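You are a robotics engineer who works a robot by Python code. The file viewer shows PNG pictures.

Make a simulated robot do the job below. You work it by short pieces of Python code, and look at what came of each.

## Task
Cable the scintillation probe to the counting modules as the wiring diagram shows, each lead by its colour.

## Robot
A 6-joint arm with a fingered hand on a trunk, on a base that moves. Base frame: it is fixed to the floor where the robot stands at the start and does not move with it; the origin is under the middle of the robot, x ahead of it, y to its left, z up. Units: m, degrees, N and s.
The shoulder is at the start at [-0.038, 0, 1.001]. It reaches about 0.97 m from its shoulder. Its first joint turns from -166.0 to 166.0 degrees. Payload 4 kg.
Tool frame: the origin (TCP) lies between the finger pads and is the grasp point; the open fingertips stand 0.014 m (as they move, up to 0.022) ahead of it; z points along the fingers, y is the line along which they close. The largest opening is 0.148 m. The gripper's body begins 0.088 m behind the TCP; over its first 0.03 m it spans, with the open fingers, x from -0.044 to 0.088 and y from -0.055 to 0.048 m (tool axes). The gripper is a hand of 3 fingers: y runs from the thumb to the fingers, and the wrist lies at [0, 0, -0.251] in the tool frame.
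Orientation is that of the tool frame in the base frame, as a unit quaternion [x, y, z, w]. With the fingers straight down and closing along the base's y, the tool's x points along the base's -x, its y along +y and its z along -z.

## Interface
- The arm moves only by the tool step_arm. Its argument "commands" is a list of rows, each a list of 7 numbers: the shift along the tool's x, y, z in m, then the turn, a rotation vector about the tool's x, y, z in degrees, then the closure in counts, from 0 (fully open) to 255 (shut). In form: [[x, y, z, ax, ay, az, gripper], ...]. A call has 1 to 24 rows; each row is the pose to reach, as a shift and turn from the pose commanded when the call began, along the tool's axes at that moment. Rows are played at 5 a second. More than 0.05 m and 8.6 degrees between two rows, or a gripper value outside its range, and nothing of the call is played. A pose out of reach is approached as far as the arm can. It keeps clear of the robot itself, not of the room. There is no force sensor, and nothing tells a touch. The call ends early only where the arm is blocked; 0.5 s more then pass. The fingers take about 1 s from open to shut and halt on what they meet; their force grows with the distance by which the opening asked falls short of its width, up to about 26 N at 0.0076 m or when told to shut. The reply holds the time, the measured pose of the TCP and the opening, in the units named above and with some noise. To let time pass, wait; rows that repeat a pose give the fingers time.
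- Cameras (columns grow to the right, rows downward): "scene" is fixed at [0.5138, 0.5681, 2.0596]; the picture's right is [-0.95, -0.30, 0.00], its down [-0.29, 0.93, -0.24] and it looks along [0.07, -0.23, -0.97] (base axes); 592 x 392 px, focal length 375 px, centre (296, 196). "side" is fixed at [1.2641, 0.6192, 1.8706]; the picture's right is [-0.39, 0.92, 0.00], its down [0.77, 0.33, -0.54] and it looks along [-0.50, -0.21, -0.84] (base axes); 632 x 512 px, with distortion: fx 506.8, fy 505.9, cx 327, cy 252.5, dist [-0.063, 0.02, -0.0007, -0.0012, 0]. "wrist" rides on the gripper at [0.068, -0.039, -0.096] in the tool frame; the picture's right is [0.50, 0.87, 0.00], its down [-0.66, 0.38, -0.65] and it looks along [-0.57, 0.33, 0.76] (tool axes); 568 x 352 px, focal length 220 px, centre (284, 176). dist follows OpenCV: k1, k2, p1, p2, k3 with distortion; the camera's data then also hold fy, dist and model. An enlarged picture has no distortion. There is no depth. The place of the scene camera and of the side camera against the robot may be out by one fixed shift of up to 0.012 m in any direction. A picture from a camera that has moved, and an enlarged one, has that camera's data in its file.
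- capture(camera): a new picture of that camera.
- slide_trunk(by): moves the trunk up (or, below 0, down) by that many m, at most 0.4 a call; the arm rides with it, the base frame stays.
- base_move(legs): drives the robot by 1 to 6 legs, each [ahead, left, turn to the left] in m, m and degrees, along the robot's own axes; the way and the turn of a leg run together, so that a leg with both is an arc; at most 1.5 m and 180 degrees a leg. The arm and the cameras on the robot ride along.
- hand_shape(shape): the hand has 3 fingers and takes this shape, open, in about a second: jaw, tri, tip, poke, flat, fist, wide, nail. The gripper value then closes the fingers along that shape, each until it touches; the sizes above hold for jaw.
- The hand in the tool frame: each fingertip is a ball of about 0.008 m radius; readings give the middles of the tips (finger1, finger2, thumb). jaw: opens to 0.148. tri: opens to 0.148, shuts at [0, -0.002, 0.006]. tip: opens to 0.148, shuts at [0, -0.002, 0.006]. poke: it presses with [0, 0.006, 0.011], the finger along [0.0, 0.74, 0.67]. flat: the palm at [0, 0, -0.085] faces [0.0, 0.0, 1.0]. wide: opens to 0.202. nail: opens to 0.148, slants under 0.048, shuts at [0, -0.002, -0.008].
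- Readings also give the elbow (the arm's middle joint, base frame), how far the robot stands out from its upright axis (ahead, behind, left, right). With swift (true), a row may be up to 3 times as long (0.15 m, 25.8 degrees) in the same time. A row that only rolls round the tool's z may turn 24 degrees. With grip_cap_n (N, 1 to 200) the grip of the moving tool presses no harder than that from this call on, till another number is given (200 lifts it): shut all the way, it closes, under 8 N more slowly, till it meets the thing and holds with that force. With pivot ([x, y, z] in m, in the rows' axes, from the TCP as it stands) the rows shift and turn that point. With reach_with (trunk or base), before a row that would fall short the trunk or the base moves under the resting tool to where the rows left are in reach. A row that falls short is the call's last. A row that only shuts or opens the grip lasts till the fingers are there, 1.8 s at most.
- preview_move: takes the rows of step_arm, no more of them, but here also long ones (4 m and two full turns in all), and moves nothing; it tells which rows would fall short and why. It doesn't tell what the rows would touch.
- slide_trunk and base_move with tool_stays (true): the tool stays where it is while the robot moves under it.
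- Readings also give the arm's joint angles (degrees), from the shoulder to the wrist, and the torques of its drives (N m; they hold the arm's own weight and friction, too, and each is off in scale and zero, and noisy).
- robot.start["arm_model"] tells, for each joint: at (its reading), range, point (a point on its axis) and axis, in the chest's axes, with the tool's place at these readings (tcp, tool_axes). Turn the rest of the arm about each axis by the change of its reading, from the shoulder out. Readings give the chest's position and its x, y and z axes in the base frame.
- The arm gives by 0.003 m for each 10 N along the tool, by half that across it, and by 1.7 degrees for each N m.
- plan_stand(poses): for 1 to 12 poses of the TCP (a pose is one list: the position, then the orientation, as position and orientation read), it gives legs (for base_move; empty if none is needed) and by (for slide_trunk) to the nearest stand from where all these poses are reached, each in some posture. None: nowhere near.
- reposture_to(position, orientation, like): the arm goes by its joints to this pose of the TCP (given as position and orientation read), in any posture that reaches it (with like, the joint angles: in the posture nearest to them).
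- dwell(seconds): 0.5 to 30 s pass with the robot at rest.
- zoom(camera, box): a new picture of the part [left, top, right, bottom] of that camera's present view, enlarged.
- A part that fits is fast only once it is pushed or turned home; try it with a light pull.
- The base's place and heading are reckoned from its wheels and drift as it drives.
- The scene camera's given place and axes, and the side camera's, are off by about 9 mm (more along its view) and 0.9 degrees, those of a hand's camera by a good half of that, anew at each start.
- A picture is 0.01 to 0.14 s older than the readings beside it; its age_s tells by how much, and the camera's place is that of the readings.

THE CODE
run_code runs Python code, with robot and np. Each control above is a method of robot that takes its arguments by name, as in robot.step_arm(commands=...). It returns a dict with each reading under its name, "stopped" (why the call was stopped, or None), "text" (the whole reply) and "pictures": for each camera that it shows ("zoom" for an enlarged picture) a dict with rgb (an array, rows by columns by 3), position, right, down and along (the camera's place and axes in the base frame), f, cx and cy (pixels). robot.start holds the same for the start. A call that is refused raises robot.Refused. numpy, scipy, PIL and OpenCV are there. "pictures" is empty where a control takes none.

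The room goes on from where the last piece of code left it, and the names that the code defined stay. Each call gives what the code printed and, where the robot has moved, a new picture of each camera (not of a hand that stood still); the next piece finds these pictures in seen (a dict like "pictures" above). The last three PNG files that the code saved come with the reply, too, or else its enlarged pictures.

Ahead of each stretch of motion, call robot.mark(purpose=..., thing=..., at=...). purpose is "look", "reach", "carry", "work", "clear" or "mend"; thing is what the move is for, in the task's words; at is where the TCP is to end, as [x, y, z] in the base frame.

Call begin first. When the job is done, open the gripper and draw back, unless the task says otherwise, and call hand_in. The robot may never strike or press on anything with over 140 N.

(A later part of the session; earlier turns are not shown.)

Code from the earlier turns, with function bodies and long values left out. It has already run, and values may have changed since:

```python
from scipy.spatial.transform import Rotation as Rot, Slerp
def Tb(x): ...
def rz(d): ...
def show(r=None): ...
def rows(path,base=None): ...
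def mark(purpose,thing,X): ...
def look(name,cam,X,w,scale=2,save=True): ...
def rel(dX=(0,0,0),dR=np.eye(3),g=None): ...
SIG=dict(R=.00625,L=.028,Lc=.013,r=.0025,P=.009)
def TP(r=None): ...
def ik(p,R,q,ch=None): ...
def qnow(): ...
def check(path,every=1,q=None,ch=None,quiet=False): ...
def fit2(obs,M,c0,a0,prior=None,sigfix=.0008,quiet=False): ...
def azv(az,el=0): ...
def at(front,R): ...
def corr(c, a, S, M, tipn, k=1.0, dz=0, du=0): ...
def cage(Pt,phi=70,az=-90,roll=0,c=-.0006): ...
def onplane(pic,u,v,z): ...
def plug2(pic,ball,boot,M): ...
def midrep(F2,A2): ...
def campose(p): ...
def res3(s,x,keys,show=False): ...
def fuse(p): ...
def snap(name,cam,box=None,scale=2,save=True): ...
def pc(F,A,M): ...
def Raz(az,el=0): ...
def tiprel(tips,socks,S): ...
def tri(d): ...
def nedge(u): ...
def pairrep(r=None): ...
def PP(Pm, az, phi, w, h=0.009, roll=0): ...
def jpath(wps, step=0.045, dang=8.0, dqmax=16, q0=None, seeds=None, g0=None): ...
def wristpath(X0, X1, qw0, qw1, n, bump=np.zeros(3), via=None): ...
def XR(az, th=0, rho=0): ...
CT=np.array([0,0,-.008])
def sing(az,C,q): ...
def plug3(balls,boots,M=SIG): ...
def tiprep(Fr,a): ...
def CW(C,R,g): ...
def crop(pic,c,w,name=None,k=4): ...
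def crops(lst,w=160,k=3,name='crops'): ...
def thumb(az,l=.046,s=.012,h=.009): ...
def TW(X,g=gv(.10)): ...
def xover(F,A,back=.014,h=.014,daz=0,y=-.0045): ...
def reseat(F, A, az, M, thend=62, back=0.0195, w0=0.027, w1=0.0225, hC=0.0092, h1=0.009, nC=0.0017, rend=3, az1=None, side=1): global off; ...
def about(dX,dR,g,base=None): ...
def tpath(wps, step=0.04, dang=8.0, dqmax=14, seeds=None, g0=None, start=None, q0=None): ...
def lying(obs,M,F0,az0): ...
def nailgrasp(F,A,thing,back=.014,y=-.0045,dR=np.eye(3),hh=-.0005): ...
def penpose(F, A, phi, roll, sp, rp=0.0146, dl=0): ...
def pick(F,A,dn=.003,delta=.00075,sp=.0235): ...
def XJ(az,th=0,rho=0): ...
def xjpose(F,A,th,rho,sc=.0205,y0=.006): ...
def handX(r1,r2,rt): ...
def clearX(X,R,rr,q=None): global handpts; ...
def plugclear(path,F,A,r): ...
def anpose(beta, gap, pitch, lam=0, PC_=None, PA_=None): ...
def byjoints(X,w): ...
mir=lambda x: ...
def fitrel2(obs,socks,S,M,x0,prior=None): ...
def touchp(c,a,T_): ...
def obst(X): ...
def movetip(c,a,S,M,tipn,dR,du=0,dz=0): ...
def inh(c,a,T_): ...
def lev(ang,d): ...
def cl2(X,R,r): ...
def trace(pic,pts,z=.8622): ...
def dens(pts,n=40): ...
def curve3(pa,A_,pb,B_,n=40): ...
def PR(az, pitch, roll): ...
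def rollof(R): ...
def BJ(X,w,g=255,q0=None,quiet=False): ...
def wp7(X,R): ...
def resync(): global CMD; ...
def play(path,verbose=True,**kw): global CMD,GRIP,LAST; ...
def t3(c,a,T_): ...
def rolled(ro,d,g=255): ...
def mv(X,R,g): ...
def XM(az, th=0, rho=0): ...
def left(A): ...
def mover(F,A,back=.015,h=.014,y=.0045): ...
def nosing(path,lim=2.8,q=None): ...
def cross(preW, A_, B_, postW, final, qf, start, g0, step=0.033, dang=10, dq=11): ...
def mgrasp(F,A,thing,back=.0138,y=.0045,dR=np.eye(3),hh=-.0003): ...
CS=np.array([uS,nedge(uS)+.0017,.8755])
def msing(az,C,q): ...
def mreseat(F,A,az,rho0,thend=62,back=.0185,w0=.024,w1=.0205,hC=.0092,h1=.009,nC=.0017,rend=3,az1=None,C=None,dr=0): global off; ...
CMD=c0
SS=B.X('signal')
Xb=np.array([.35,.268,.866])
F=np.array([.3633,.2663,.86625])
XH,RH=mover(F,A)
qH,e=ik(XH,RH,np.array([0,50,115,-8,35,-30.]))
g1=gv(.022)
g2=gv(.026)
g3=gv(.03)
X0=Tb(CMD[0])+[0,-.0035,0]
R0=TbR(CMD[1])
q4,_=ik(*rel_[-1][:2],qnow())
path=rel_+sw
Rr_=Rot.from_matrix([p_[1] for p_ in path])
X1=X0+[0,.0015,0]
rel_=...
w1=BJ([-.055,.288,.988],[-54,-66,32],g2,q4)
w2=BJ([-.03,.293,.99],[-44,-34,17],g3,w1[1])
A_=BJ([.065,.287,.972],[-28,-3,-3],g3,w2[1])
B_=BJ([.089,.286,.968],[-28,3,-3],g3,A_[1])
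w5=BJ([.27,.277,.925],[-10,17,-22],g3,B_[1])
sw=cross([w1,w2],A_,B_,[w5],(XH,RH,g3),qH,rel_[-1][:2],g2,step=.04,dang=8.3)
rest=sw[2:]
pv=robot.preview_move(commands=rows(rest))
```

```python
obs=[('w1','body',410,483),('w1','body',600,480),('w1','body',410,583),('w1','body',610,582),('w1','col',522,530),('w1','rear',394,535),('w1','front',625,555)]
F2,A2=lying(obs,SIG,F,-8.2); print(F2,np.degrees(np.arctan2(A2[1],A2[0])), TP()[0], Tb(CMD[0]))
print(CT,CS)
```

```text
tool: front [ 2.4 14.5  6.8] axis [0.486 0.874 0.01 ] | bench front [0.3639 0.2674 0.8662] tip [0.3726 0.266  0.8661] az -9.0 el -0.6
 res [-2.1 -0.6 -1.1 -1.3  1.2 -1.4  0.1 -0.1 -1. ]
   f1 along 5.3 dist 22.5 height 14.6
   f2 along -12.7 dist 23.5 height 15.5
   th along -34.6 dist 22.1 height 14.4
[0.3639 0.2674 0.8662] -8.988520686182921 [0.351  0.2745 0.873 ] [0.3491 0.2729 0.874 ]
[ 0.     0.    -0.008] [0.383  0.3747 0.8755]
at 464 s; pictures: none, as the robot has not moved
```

```python
F=F2.copy(); A=azv(-8.7,0)
mgrasp(F,A,'blue lead',dR=rz(-.5))
show()
snap('w1','wrist',[184,60,404,196]); look('s1','side',Xb,70)
```

```text
move [ -0.   -0.5 -13.3]
h [10.   8.9 10.4] pair dist 28.5 r [11.9 15.9 16.8] z [-9.1 -8.  -9.5] w 0.0147
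   f1 along -6.3 dist 11.5 angle 19
   f2 along -16.1 dist 12.4 angle 167
   th along -30.2 dist 13.2 angle 18
t 466.1 stopped None TCP [0.3488 0.2735 0.8609] z [ 0.0006 -0.0019 -1.    ] yaz -38.5 w 0.0147
  cmd-meas mm [ 0.2271 -1.1346 -0.2362] deg [ 0.1096  0.0334 -0.2245]
  tips [[0.0109, 0.0047, -0.0091], [-0.0139, 0.0077, -0.008], [0.0005, -0.0168, -0.0095]] q [-16.3, 32.8, 0.0, 121.9, -4.5, 19.9, -30.1] tau [-1.36, -19.73, -0.29, -2.92, 0.16, 0.01, 0.06]
at 466 s; pictures: scene, wrist, side, w1.png, s1.png
```

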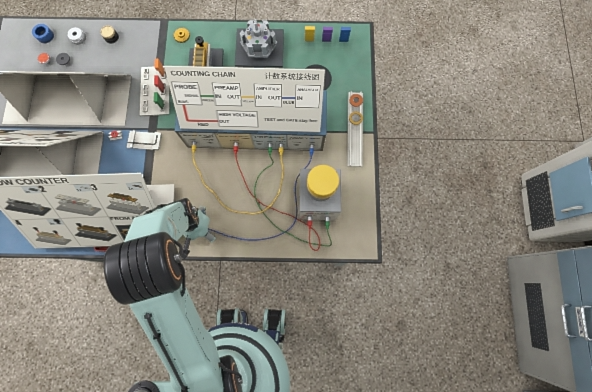

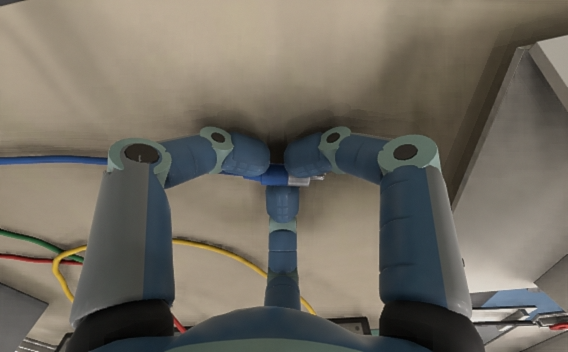

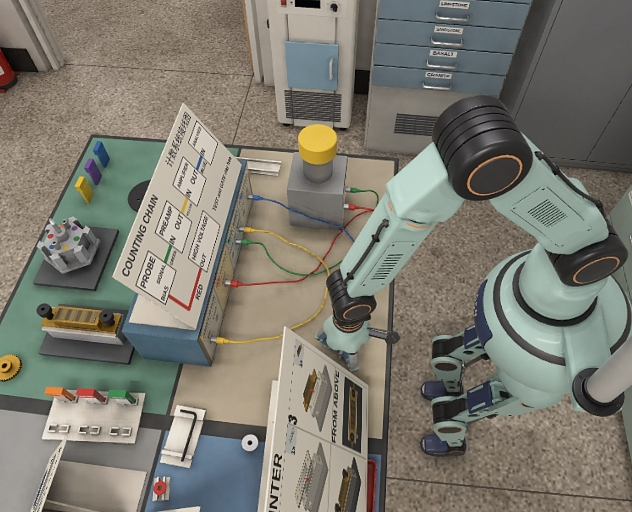

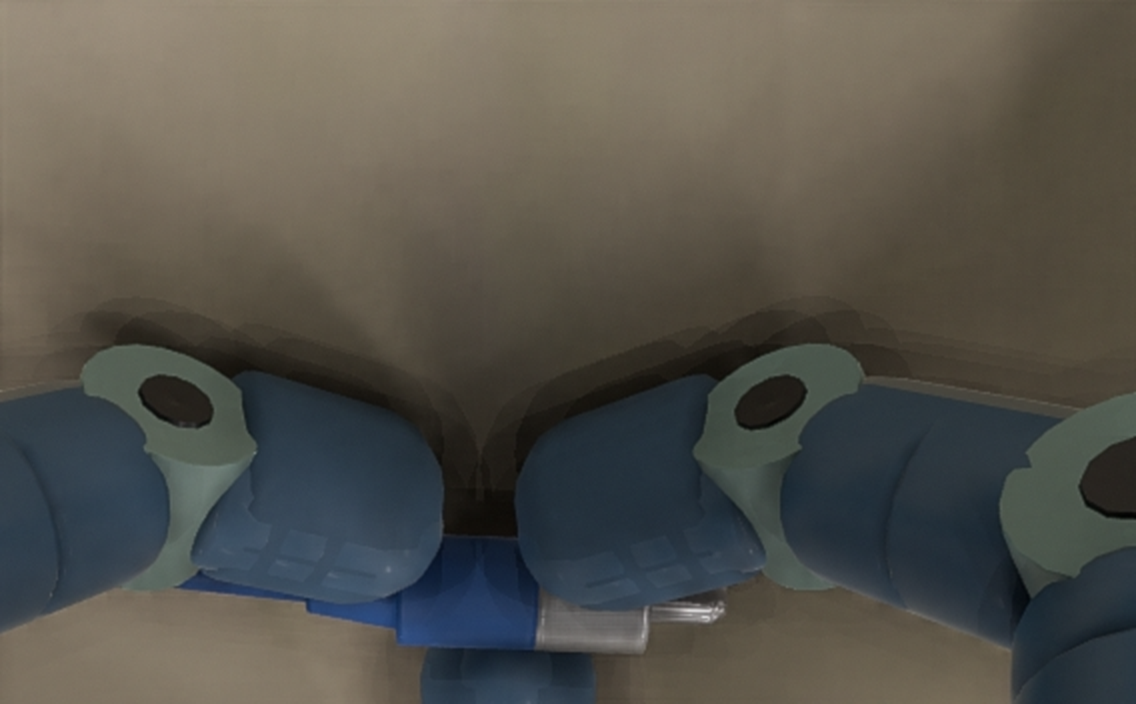

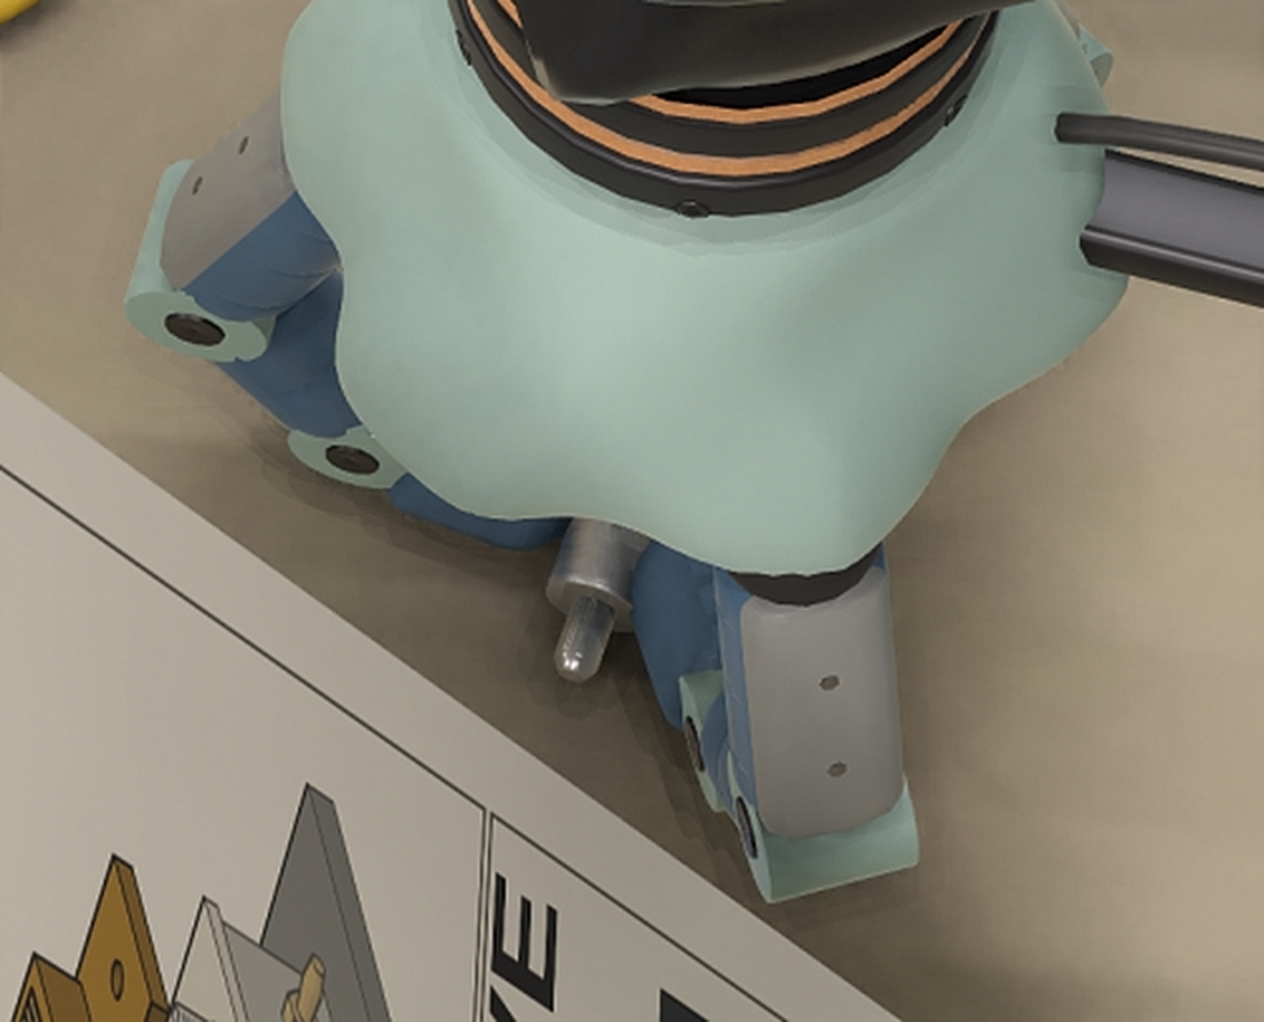

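```python
off=Tb(CMD[0])-TP()[0]; off[:]=0
qn=qnow()
for uS in (.33,.345,.36,.383):
    C=np.array([uS,nedge(uS)+.0017,.8755]); Rr0=XM(-.5,0,4.2); qs,e=ik(C-Rr0@CT,Rr0,qn)
    ths,rhs=msing(-.5,C-[0,0,.0067],qs); print('u',uS,'q',qs.round(0),'sing',round(ths,1),round(rhs,1))
    _q=qnow; qnow=lambda: qs
    try:
        Fs=C+azv(-.5,0)*.015
        path,C1=mreseat(Fs,azv(-.5,0),-.5,4.2,az1=-4,nC=.0014,hC=.0088,h1=.0095,w0=.025,w1=.0215,C=C)
    finally: qnow=_q
    check(path,q=qs,every=3)
```

```text
u 0.33 q [-20.  25. 143. -54.   4.  15.] sing 3.1 4.0
sing 3.1 4.0 k -0.07
0 [0.33  0.374 0.863] [-20.  26. 143. -63.   4.  24.] dq 9 
3 [0.33  0.374 0.861] [-20.  26. 143. -69.   4.  30.] dq 0 
6 [0.332 0.374 0.861] [ -8.  27. 145. -75. -13.  24.] dq 5 BAD
7 [0.333 0.374 0.861] [ -4.  28. 145. -77. -18.  22.] dq 5 BAD
8 [0.333 0.374 0.861] [ -1.  29. 145. -79. -24.  21.] dq 5 BAD
9 [0.334 0.374 0.862] [  3.  31. 145. -81. -29.  19.] dq 5 BAD
12 [0.334 0.373 0.863] [ 12.  38. 143. -87. -43.  14.] dq 5 
15 [0.333 0.373 0.865] [ 19.  46. 139. -94. -55.  12.] dq 4 
17 [0.334 0.373 0.866] [ 22.  51. 136. -99. -62.  13.] dq 2 
rows 18 max dq 9 {'table': (2, 'tip', 1), 'bin': (304, 'f150', 4), 'diag': (325, 'f150', 2), 'probe': (116, 'fore', 17), 'sign': (79, 'f30', 0), 'green': (306, 'wrist', 17), 'blue': (317, 'wrist', 17), 'yellow': (315, 'wrist', 17), 'red': (265, 'f150', 11), 'yfar': (271, 'f150', 2), 'rplug': (121, 'wrist', 17), 'rup': (115, 'wrist', 17), 'rlow': (138, 'wrist', 17), 'gfar': (157, 'wrist', 17)}
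u 0.345 q [-22.  25. 142. -50.   5.  13.] sing 3.6 4.2
sing 3.6 4.2 k -0.01
0 [0.345 0.374 0.863] [-22.  26. 142. -57.   5.  20.] dq 7 
3 [0.345 0.374 0.861] [-22.  26. 142. -61.   4.  24.] dq 0 
6 [0.346 0.374 0.861] [-14.  26. 145. -66.  -8.  21.] dq 5 
7 [0.347 0.374 0.861] [-11.  27. 145. -68. -13.  20.] dq 5 BAD
8 [0.348 0.374 0.861] [ -7.  28. 146. -71. -19.  19.] dq 5 BAD
9 [0.348 0.374 0.861] [ -4.  29. 146. -74. -24.  18.] dq 5 BAD
10 [0.349 0.374 0.862] [ -0.  31. 146. -76. -29.  16.] dq 5 BAD
11 [0.349 0.374 0.862] [  3.  33. 145. -78. -34.  15.] dq 5 BAD
12 [0.349 0.374 0.863] [  6.  35. 145. -81. -39.  14.] dq 5 
15 [0.348 0.373 0.864] [ 15.  43. 142. -88. -52.  11.] dq 4 
18 [0.349 0.373 0.866] [ 19.  51. 137. -96. -62.  12.] dq 2 
rows 19 max dq 7 {'table': (2, 'tip', 1), 'bin': (305, 'f150', 2), 'diag': (325, 'f150', 2), 'probe': (123, 'fore', 18), 'sign': (71, 'f30', 0), 'green': (306, 'wrist', 18), 'blue': (322, 'wrist', 18), 'yellow': (316, 'wrist', 18), 'red': (268, 'f150', 16), 'yfar': (269, 'f150', 2), 'rplug': (130, 'wrist', 18), 'rup': (126, 'wrist', 18), 'rlow': (150, 'wrist', 18), 'gfar': (168, 'wrist', 18)}
u 0.36 q [-25.  26. 141. -46.   6.  12.] sing 4.2 4.4
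sing 4.2 4.4 k 0.04
0 [0.36  0.374 0.863] [-25.  26. 141. -51.   5.  17.] dq 5 
3 [0.36  0.374 0.861] [-25.  27. 141. -55.   5.  20.] dq 0 
6 [0.361 0.374 0.861] [-17.  27. 144. -60.  -8.  18.] dq 6 
7 [0.362 0.374 0.861] [-13.  27. 145. -63. -14.  17.] dq 5 BAD
8 [0.363 0.374 0.861] [-10.  28. 146. -66. -19.  16.] dq 5 BAD
9 [0.363 0.374 0.862] [ -6.  30. 146. -69. -24.  15.] dq 5 BAD
10 [0.364 0.374 0.862] [ -3.  31. 146. -72. -29.  14.] dq 5 BAD
11 [0.364 0.374 0.862] [  0.  33. 146. -74. -34.  13.] dq 5 BAD
12 [0.364 0.374 0.863] [  3.  35. 145. -77. -39.  12.] dq 5 BAD
15 [0.363 0.374 0.864] [ 12.  43. 142. -85. -52.   9.] dq 4 
18 [0.364 0.374 0.866] [ 17.  51. 138. -93. -62.  11.] dq 2 
rows 19 max dq 6 {'table': (2, 'tip', 1), 'bin': (305, 'f150', 2), 'diag': (325, 'f150', 2), 'probe': (130, 'fore', 18), 'sign': (58, 'f150', 0), 'green': (306, 'wrist', 18), 'blue': (327, 'wrist', 18), 'yellow': (318, 'wrist', 18), 'red': (272, 'f150', 17), 'yfar': (268, 'f150', 2), 'rplug': (140, 'wrist', 18), 'rup': (137, 'wrist', 18), 'rlow': (162, 'wrist', 18), 'gfar': (180, 'wrist', 18)}
u 0.383 q [-29.  26. 140. -41.   7.  10.] sing 5.0 4.7
sing 5.1 4.7 k 0.10
0 [0.383 0.374 0.863] [-29.  27. 139. -45.   7.  14.] dq 4 
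3 [0.383 0.374 0.861] [-29.  27. 139. -47.   7.  16.] dq 0 
6 [0.385 0.374 0.861] [-21.  27. 144. -52.  -9.  14.] dq 6 
8 [0.386 0.374 0.861] [-14.  29. 145. -59. -20.  13.] dq 5 BAD
9 [0.386 0.374 0.862] [-11.  30. 146. -62. -25.  13.] dq 5 BAD
10 [0.387 0.374 0.862] [ -7.  32. 146. -65. -30.  12.] dq 5 BAD
11 [0.387 0.374 0.862] [ -4.  34. 146. -68. -35.  11.] dq 5 BAD
12 [0.387 0.374 0.863] [ -1.  36. 145. -71. -40.  11.] dq 5 BAD
15 [0.386 0.374 0.864] [  7.  44. 143. -79. -53.   8.] dq 4 
18 [0.387 0.374 0.866] [ 12.  51. 138. -88. -63.  10.] dq 2 
rows 19 max dq 6 {'table': (2, 'tip', 1), 'bin': (305, 'f150', 2), 'diag': (325, 'f150', 2), 'probe': (143, 'fore', 18), 'sign': (35, 'f150', 0), 'green': (307, 'wrist', 18), 'blue': (336, 'wrist', 18), 'yellow': (321, 'wrist', 18), 'red': (280, 'f150', 16), 'yfar': (267, 'f150', 2), 'rplug': (156, 'wrist', 18), 'rup': (155, 'wrist', 18), 'rlow': (181, 'wrist', 18), 'gfar': (199, 'wrist', 18)}
at 466 s; pictures: none, as the robot has not moved
```

```python
off=np.array([0,0,0.]); azS=-.5; RHO=4.2
CS=np.array([.352,nedge(.352)+.0017,.8755]); RS_=XM(azS,0,RHO); qS,e=ik(CS-RS_@CT,RS_,np.array([-23,25,142,-48,5,12.]))
l1=rel((0,0,.004)); l2=rel((0,.003,.008))
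q2,_=ik(l2[0],l2[1],qnow())
for jm in ([-10,13,-24],[-26,7.5,-6]): BJ([.35,.33,.869],jm,255,q2)
m1=BJ([.35,.325,.869],[-12,12.5,-23],255,q2); m2=BJ([.35,.366,.869],[-33,6.3,-3],255,m1[1])
def azplug(R): v=R@np.array([.5,.866,0]); return np.degrees(np.arctan2(v[1],v[0])),np.degrees(np.arcsin(v[2]))
path=[l1,l2]+tpath([m1[0],m2[0],(CS-RS_@CT,RS_,255)],step=.011,dqmax=8,seeds={0:m1[1],1:m2[1],2:qS},start=l2[:2],q0=q2,g0=255)
check(path); print([tuple(np.round(azplug(p_[1]),1).tolist()) for p_ in path])
```

```text
[0.35  0.33  0.869] [-19.  28. 133. -10.  13. -24.] [-85.  89. 109.]
[0.35  0.33  0.869] [-20.  27. 136. -26.   8.  -6.] [-84.  85. 106.]
[0.35  0.325 0.869] [-19.  28. 133. -12.  12. -23.] [-89.  88. 113.]
[0.35  0.366 0.869] [-22.  25. 141. -33.   6.  -3.] [-87.  86. 116.]
0 [0.349 0.272 0.865] [-16.  32. 122.  -5.  21. -30.] dq 1 
1 [0.349 0.275 0.869] [-16.  31. 122.  -5.  21. -30.] dq 1 
2 [0.349 0.281 0.869] [-17.  31. 123.  -5.  20. -30.] dq 1 
3 [0.349 0.291 0.869] [-17.  30. 126.  -5.  18. -29.] dq 2 
4 [0.35  0.301 0.869] [-18.  29. 128.  -7.  16. -28.] dq 2 
5 [0.35  0.312 0.869] [-19.  29. 130.  -9.  15. -26.] dq 2 
6 [0.35  0.322 0.869] [-19.  28. 132. -11.  13. -24.] dq 2 
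7 [0.35  0.332 0.869] [-20.  27. 134. -14.  11. -21.] dq 3 
8 [0.35  0.343 0.869] [-21.  27. 136. -18.  10. -17.] dq 4 
9 [0.35  0.353 0.869] [-21.  26. 138. -23.   8. -13.] dq 5 
10 [0.35  0.363 0.869] [-22.  26. 140. -30.   7.  -6.] dq 7 
11 [0.35  0.369 0.869] [-23.  25. 141. -38.   6.   2.] dq 7 
12 [0.351 0.373 0.868] [-23.  25. 142. -45.   6.   9.] dq 8 
13 [0.352 0.374 0.868] [-24.  25. 142. -48.   5.  13.] dq 3 
rows 14 max dq 8 {'table': (4, 'f30', 0), 'bin': (207, 'f150', 0), 'diag': (230, 'palm', 0), 'probe': (265, 'f270', 0), 'sign': (18, 'f30', 3), 'green': (258, 'f150', 0), 'blue': (367, 'f150', 0), 'yellow': (292, 'f150', 0), 'red': (183, 'f150', 0), 'yfar': (173, 'f150', 0), 'rplug': (286, 'f270', 0), 'rup': (290, 'f270', 0), 'rlow': (328, 'f270', 0), 'gfar': (340, 'f270', 0)}
[(-8.7, 0.0), (-8.7, 0.0), (-8.5, 0.1), (-7.9, 0.3), (-7.1, 0.3), (-6.2, 0.3), (-5.3, 0.2), (-4.4, 0.2), (-3.4, 0.2), (-2.4, 0.2), (-1.4, 0.3), (-0.8, 0.2), (-0.6, 0.1), (-0.5, -0.0)]
at 466 s; pictures: none, as the robot has not moved
```

```python
m1=BJ([.35,.325,.869],[-12,12.5,-27.5],255,q2); m2=BJ([.35,.368,.869],[-33,6.3,-9],255,m1[1])
path=[l1,l2]+tpath([m1[0],m2[0],(CS-RS_@CT,RS_,255)],step=.011,dqmax=8,seeds={0:m1[1],1:m2[1],2:qS},start=l2[:2],q0=q2,g0=255)
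check(path,quiet=True); print([tuple(np.round(azplug(p_[1]),1).tolist()) for p_ in path])
pv=robot.preview_move(commands=rows(path)); print(pv['text'][:200])
if 'every row' in pv['text'] and azplug(m2[0][1])[0]<-3:
    mark('carry','blue lead',path[-1][0]); play(path); pairrep()
    snap('w1','wrist',[184,80,404,216]); look('s1','side',CS,90); look('s2','side',np.array([.2,.25,.87]),260)
```

```text
[0.35  0.325 0.869] [-19.  28. 133. -12.  12. -28.] [-89.  88. 118.]
[0.35  0.368 0.869] [-22.  25. 141. -33.   6.  -9.] [-88.  86. 123.]
rows 15 max dq 8 {'table': (4, 'f30', 0), 'bin': (207, 'f150', 0), 'diag': (230, 'palm', 0), 'probe': (265, 'f270', 0), 'sign': (19, 'f30', 3), 'green': (258, 'f150', 0), 'blue': (367, 'f150', 0), 'yellow': (292, 'f150', 0), 'red': (183, 'f150', 0), 'yfar': (173, 'f150', 0), 'rplug': (286, 'f270', 0), 'rup': (290, 'f270', 0), 'rlow': (326, 'f270', 5), 'gfar': (340, 'f270', 0)}
[(-8.7, 0.0), (-8.7, 0.0), (-8.4, 0.1), (-7.2, 0.3), (-5.5, 0.3), (-3.4, 0.2), (-1.2, 0.1), (0.9, 0.0), (2.6, -0.1), (3.9, -0.2), (4.9, -0.1), (4.7, -0.2), (3.0, -0.1), (0.6, -0.0), (-0.5, -0.0)]
every row is in reach
fingertips at the last pose, as now bent (base frame): [[0.851, 0.621, 0.876], [0.848, 0.596, 0.877], [0.828, 0.615, 0.876]]
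at 466 s; pictures: scene, wrist, side
```

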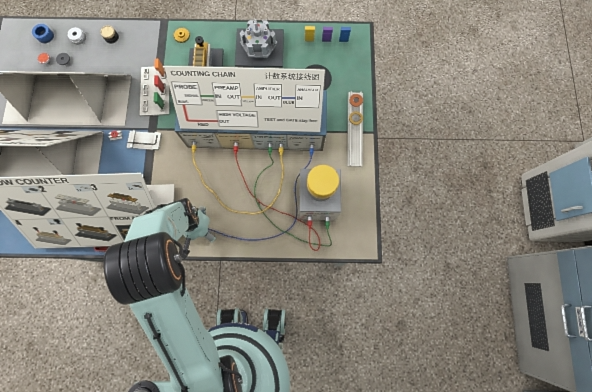

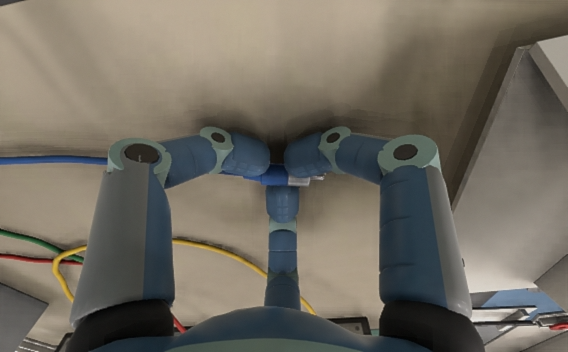

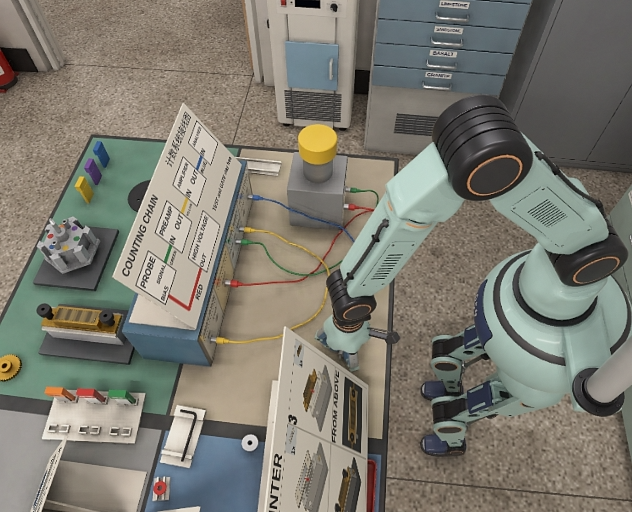

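```python
m1=BJ([.35,.325,.869],[-12,12.5,-18],255,q2); m2=BJ([.35,.368,.869],[-33,6.3,5],255,m1[1])
path=[l1,l2]+tpath([m1[0],m2[0],(CS-RS_@CT,RS_,255)],step=.011,dqmax=8,seeds={0:m1[1],1:m2[1],2:qS},start=l2[:2],q0=q2,g0=255)
check(path,quiet=True); print([tuple(np.round(azplug(p_[1]),1).tolist()) for p_ in path])
pv=robot.preview_move(commands=rows(path)); print(pv['text'][:200])
if 'every row' in pv['text'] and azplug(m2[0][1])[0]<-3:
    mark('carry','blue lead',path[-1][0]); play(path); pairrep()
    snap('w1','wrist',[184,80,404,216]); look('s1','side',CS,90); look('s2','side',np.array([.2,.25,.87]),260)
```

```text
[0.35  0.325 0.869] [-19.  28. 133. -12.  12. -18.] [-89.  88. 108.]
[0.35  0.368 0.869] [-22.  25. 141. -33.   6.   5.] [-88.  86. 109.]
rows 14 max dq 8 {'table': (4, 'f30', 0), 'bin': (207, 'f150', 0), 'diag': (230, 'palm', 0), 'probe': (265, 'f270', 0), 'sign': (17, 'f30', 4), 'green': (258, 'f150', 0), 'blue': (367, 'f150', 0), 'yellow': (292, 'f150', 0), 'red': (183, 'f150', 0), 'yfar': (173, 'f150', 0), 'rplug': (286, 'f270', 0), 'rup': (290, 'f270', 0), 'rlow': (328, 'f270', 0), 'gfar': (340, 'f270', 0)}
[(-8.7, 0.0), (-8.7, 0.0), (-9.0, 0.1), (-9.4, 0.3), (-9.6, 0.3), (-9.7, 0.4), (-10.0, 0.4), (-10.4, 0.5), (-10.7, 0.5), (-10.8, 0.6), (-10.0, 0.7), (-7.2, 0.6), (-2.7, 0.2), (-0.5, -0.0)]
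every row is in reach
fingertips at the last pose, as now bent (base frame): [[0.851, 0.621, 0.876], [0.848, 0.596, 0.877], [0.828, 0.615, 0.876]]
t 469.3 stopped None TCP [0.351  0.3745 0.8661] z [ 0.0017 -0.0765 -0.9971] yaz -30.3 w 0.0149
  cmd-meas mm [ 1.015  -0.525   1.4215] deg [ 0.1865  0.1245 -0.1214]
  tips [[0.0109, 0.0055, -0.0078], [-0.0139, 0.0077, -0.008], [0.0005, -0.0168, -0.0095]] q [-23.5, 25.3, 0.0, 142.4, -53.8, 5.0, 18.2] tau [-1.52, -16.13, -0.52, -1.99, 0.24, 0.02, 0.09]
h [13.4 15.3 14.9] pair dist 28.5 r [12.2 15.9 16.8] z [-7.8 -8.  -9.5] w 0.0149
at 469 s; pictures: scene, wrist, side, w1.png, s1.png, s2.png
```

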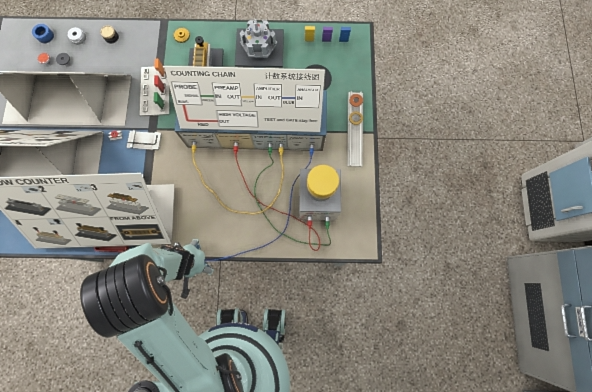

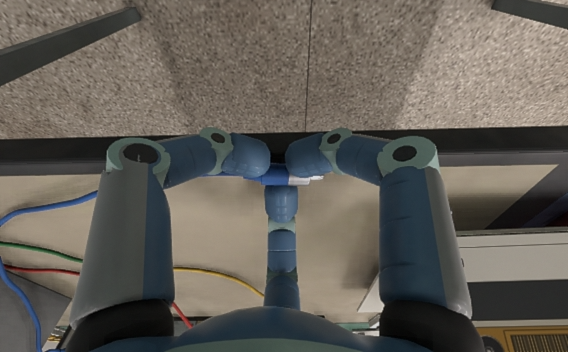

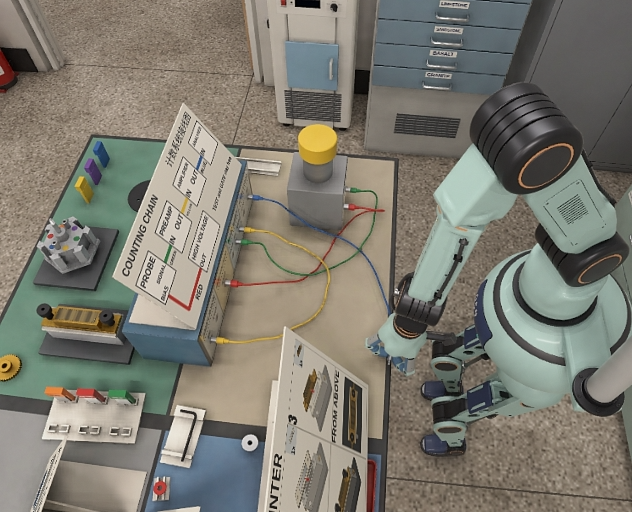

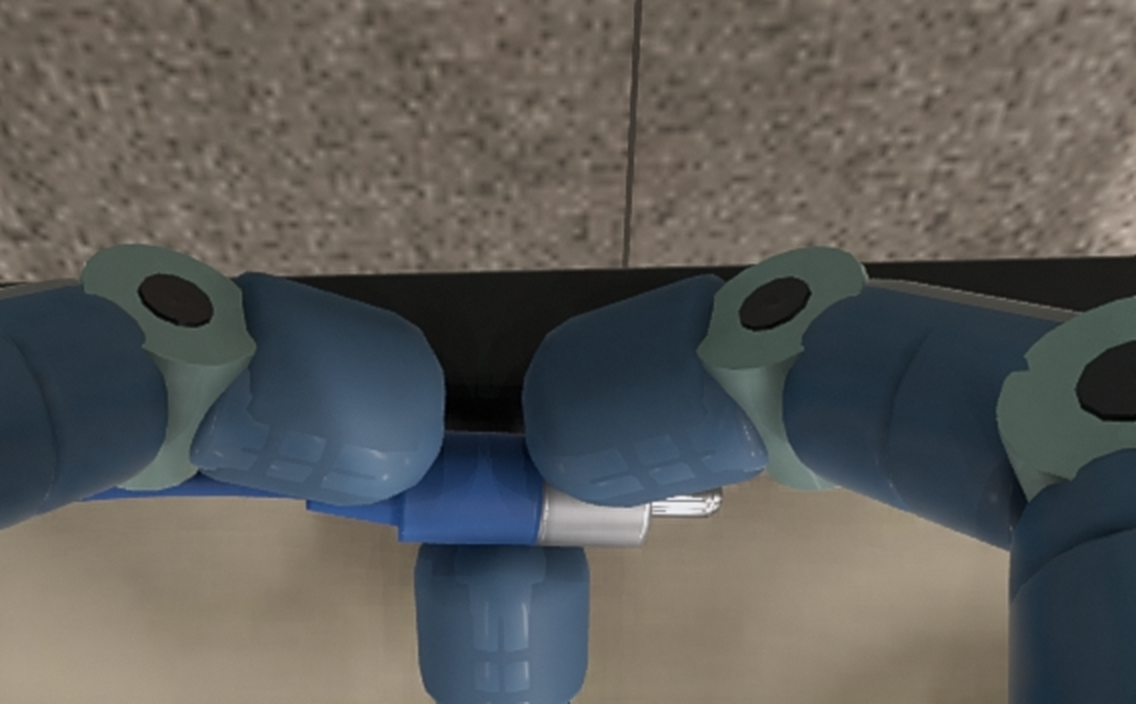

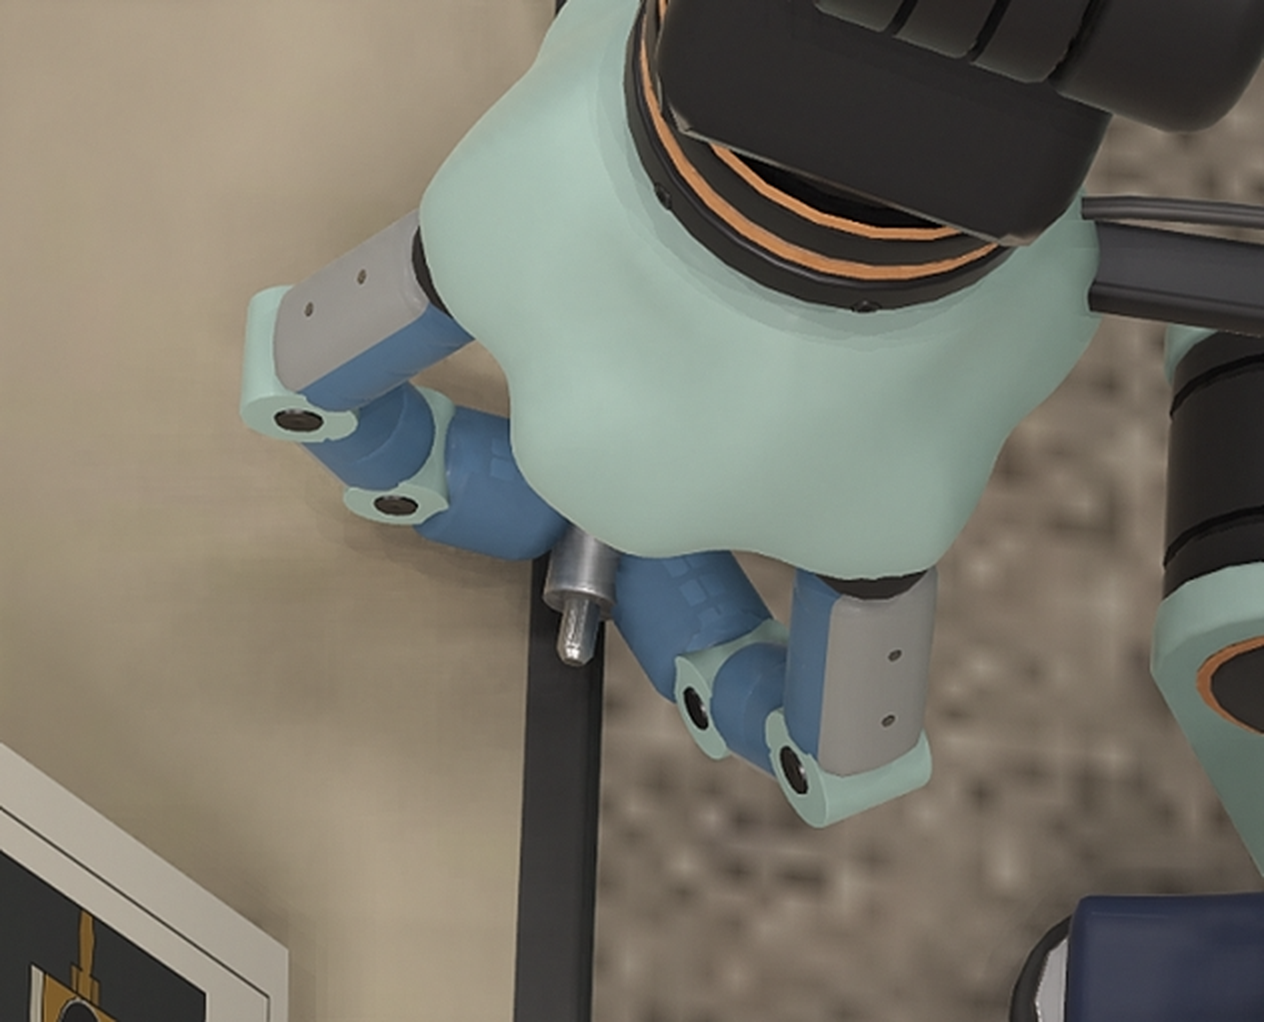

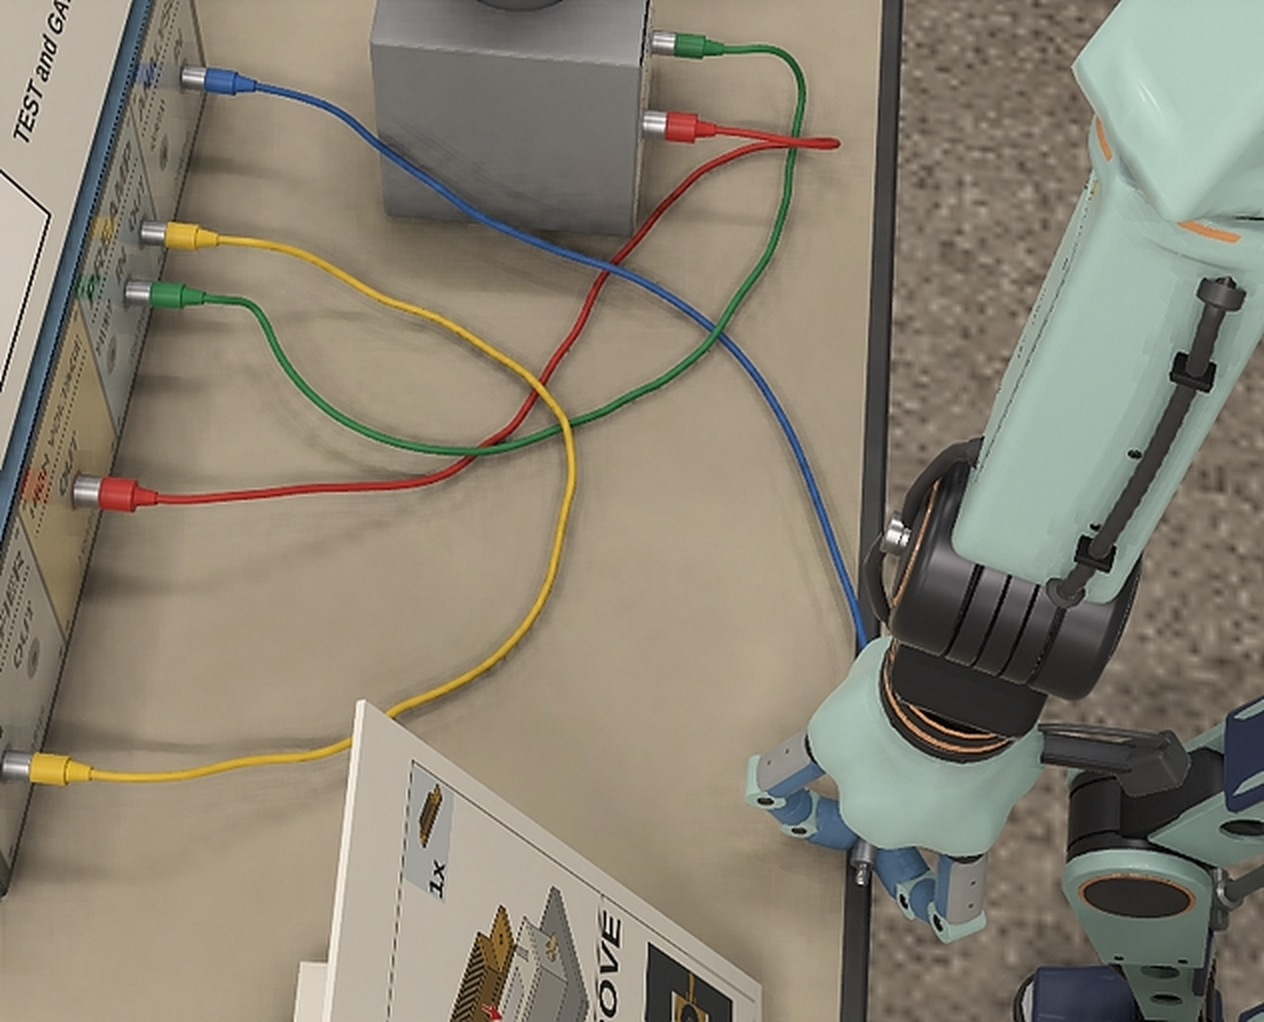

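```python
obs=[('w1','body',480,432),('w1','body',415,541),('w1','body',635,546),('w1','col',541,520),('w1','rear',402,520),('w1','front',652,510),('w1','ball',703,501),('s1','ball',574,647)]
p,R=TP()
ct,at_=fit2(obs,SIG,R.T@(np.array([.367,.37,.872])-p),R.T@azv(0,0))
F=p+R@ct; A=R@at_; print(F,'edge',nedge(F[0]),'axis inboard mm',(nedge(F[0])-F[1])*1e3)
e1=onplane('s1',603,680,.86); e2=onplane('s1',592,1000,.86); print(e1,nedge(e1[0]),e2,nedge(e2[0]))
A[2]=0; A/=np.linalg.norm(A)
path,C1=mreseat(F,A,azS,RHO,az1=-4,nC=.0014,hC=.0088,h1=.0095,w0=.025,w1=.0215); print('off',off*1e3,C1)
check(path); print(robot.preview_move(commands=rows(path))['text'][:400])
```

```text
tool: front [ 2.4 17.  -4.1] axis [0.427 0.904 0.005] | bench front [0.3672 0.3683 0.8714] tip [0.3759 0.3675 0.8714] az -5.1 el 0.2
 res [-0.3  0.3 -2.8  0.2 -0.5 -0.8  0.1 -1.7  1.1  0.1 -0.2 -0.1  0.2 -0.5 -0.2]
   f1 along -6.8 dist 13.1 height 2.7
   f2 along -15.4 dist 11.4 height 4.7
   th along -31.4 dist 13.8 height 4.3
[0.3672 0.3683 0.8714] edge 0.3729443681991585 axis inboard mm 4.650537341226391
[0.374 0.373 0.86 ] 0.3729870880887079 [0.4238 0.3734 0.86  ] 0.37329526960694076
sing 3.9 4.4 k 0.05
off [ 0.686  -0.5115  0.751 ] [0.3487 0.3742 0.8695]
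0 [0.352 0.374 0.864] [-23.  26. 142. -53.   5.  18.] dq 1 
1 [0.352 0.373 0.862] [-23.  27. 142. -56.   5.  20.] dq 3 
2 [0.352 0.373 0.862] [-23.  27. 142. -56.   5.  20.] dq 0 
3 [0.352 0.373 0.862] [-23.  27. 142. -56.   5.  20.] dq 0 
4 [0.352 0.373 0.862] [-22.  26. 142. -57.   3.  20.] dq 2 
5 [0.353 0.373 0.862] [-19.  26. 144. -57.  -3.  17.] dq 5 
6 [0.353 0.373 0.862] [-16.  26. 145. -61.  -8.  18.] dq 6 
7 [0.354 0.373 0.862] [-12.  27. 145. -64. -14.  17.] dq 5 BAD
8 [0.355 0.373 0.862] [ -8.  28. 146. -67. -19.  16.] dq 5 BAD
9 [0.355 0.373 0.862] [ -5.  29. 146. -70. -24.  16.] dq 5 BAD
10 [0.356 0.373 0.863] [ -2.  31. 146. -73. -29.  15.] dq 5 BAD
11 [0.356 0.373 0.863] [  2.  33. 145. -76. -34.  14.] dq 5 BAD
12 [0.356 0.373 0.863] [  5.  35. 145. -79. -39.  13.] dq 5 
13 [0.356 0.373 0.864] [  8.  38. 144. -81. -43.  12.] dq 5 
14 [0.356 0.373 0.864] [ 11.  40. 143. -84. -48.  11.] dq 4 
15 [0.356 0.373 0.865] [ 13.  43. 142. -86. -52.  10.] dq 4 
16 [0.356 0.373 0.866] [ 15.  46. 140. -89. -56.  10.] dq 4 
17 [0.356 0.373 0.866] [ 17.  49. 138. -92. -60.  11.] dq 4 
18 [0.356 0.373 0.867] [ 18.  51. 137. -94. -62.  11.] dq 2 
rows 19 max dq 6 {'table': (3, 'tip', 1), 'bin': (304, 'f150', 2), 'diag': (324, 'f150', 2), 'probe': (126, 'fore', 18), 'sign': (66, 'f150', 0), 'green': (305, 'wrist', 18), 'blue': (324, 'wrist', 18), 'yellow': (317, 'wrist', 18), 'red': (269, 'f150', 18), 'yfar': (268, 'f150', 2), 'rplug': (135, 'wrist', 18), 'rup': (132, 'wrist', 18), 'rlow': (156, 'wrist', 18), 'gfar': (175, 'wrist', 18)}
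every row is in reach
fingertips at the last pose, as now bent (base frame): [[0.844, 0.618, 0.879], [0.845, 0.594, 0.871], [0.832, 0.615, 0.858]]
at 469 s; pictures: scene, wrist, side
```

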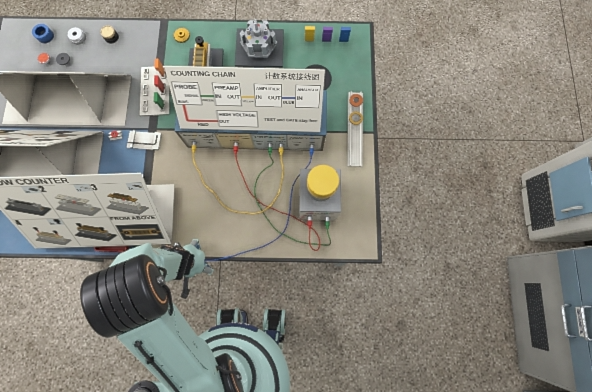

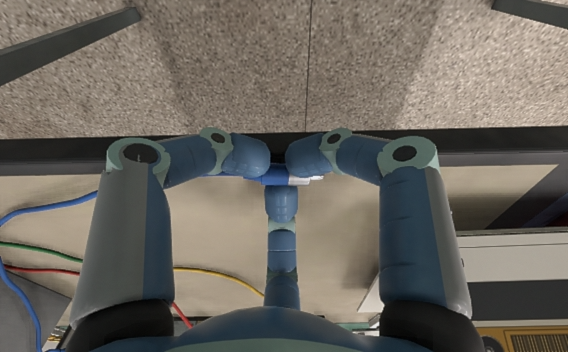

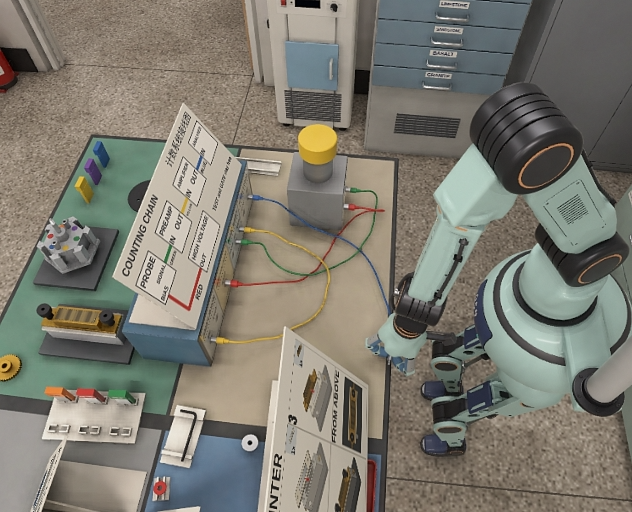

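```python
mark('work','blue lead',path[-1][0]); play(path); pairrep()
snap('w1','wrist',[184,80,404,216]); look('s1','side',CS,70); look('c1','scene',CS,60)
```

```text
t 474.0 stopped None TCP [0.3565 0.3727 0.8663] z [ 0.8813 -0.0842 -0.4651] yaz -52.7 w 0.0229
  cmd-meas mm [-0.0368  0.3683  0.2003] deg [-0.0916  0.2536 -0.0726]
  tips [[0.0163, 0.0097, -0.0091], [-0.0164, 0.0094, -0.0085], [0.0003, -0.0196, -0.0076]] q [18.0, 50.9, 0.0, 137.1, -94.5, -62.0, 11.4] tau [-0.05, -19.23, -0.28, -0.24, -0.22, -0.68, 0.06]
h [24.7 11.2 -5.5] pair dist 33.5 r [19.  18.9 19.6] z [-9.1 -8.5 -7.6] w 0.0229
at 474 s; pictures: scene, wrist, side, w1.png, s1.png, c1.png
```

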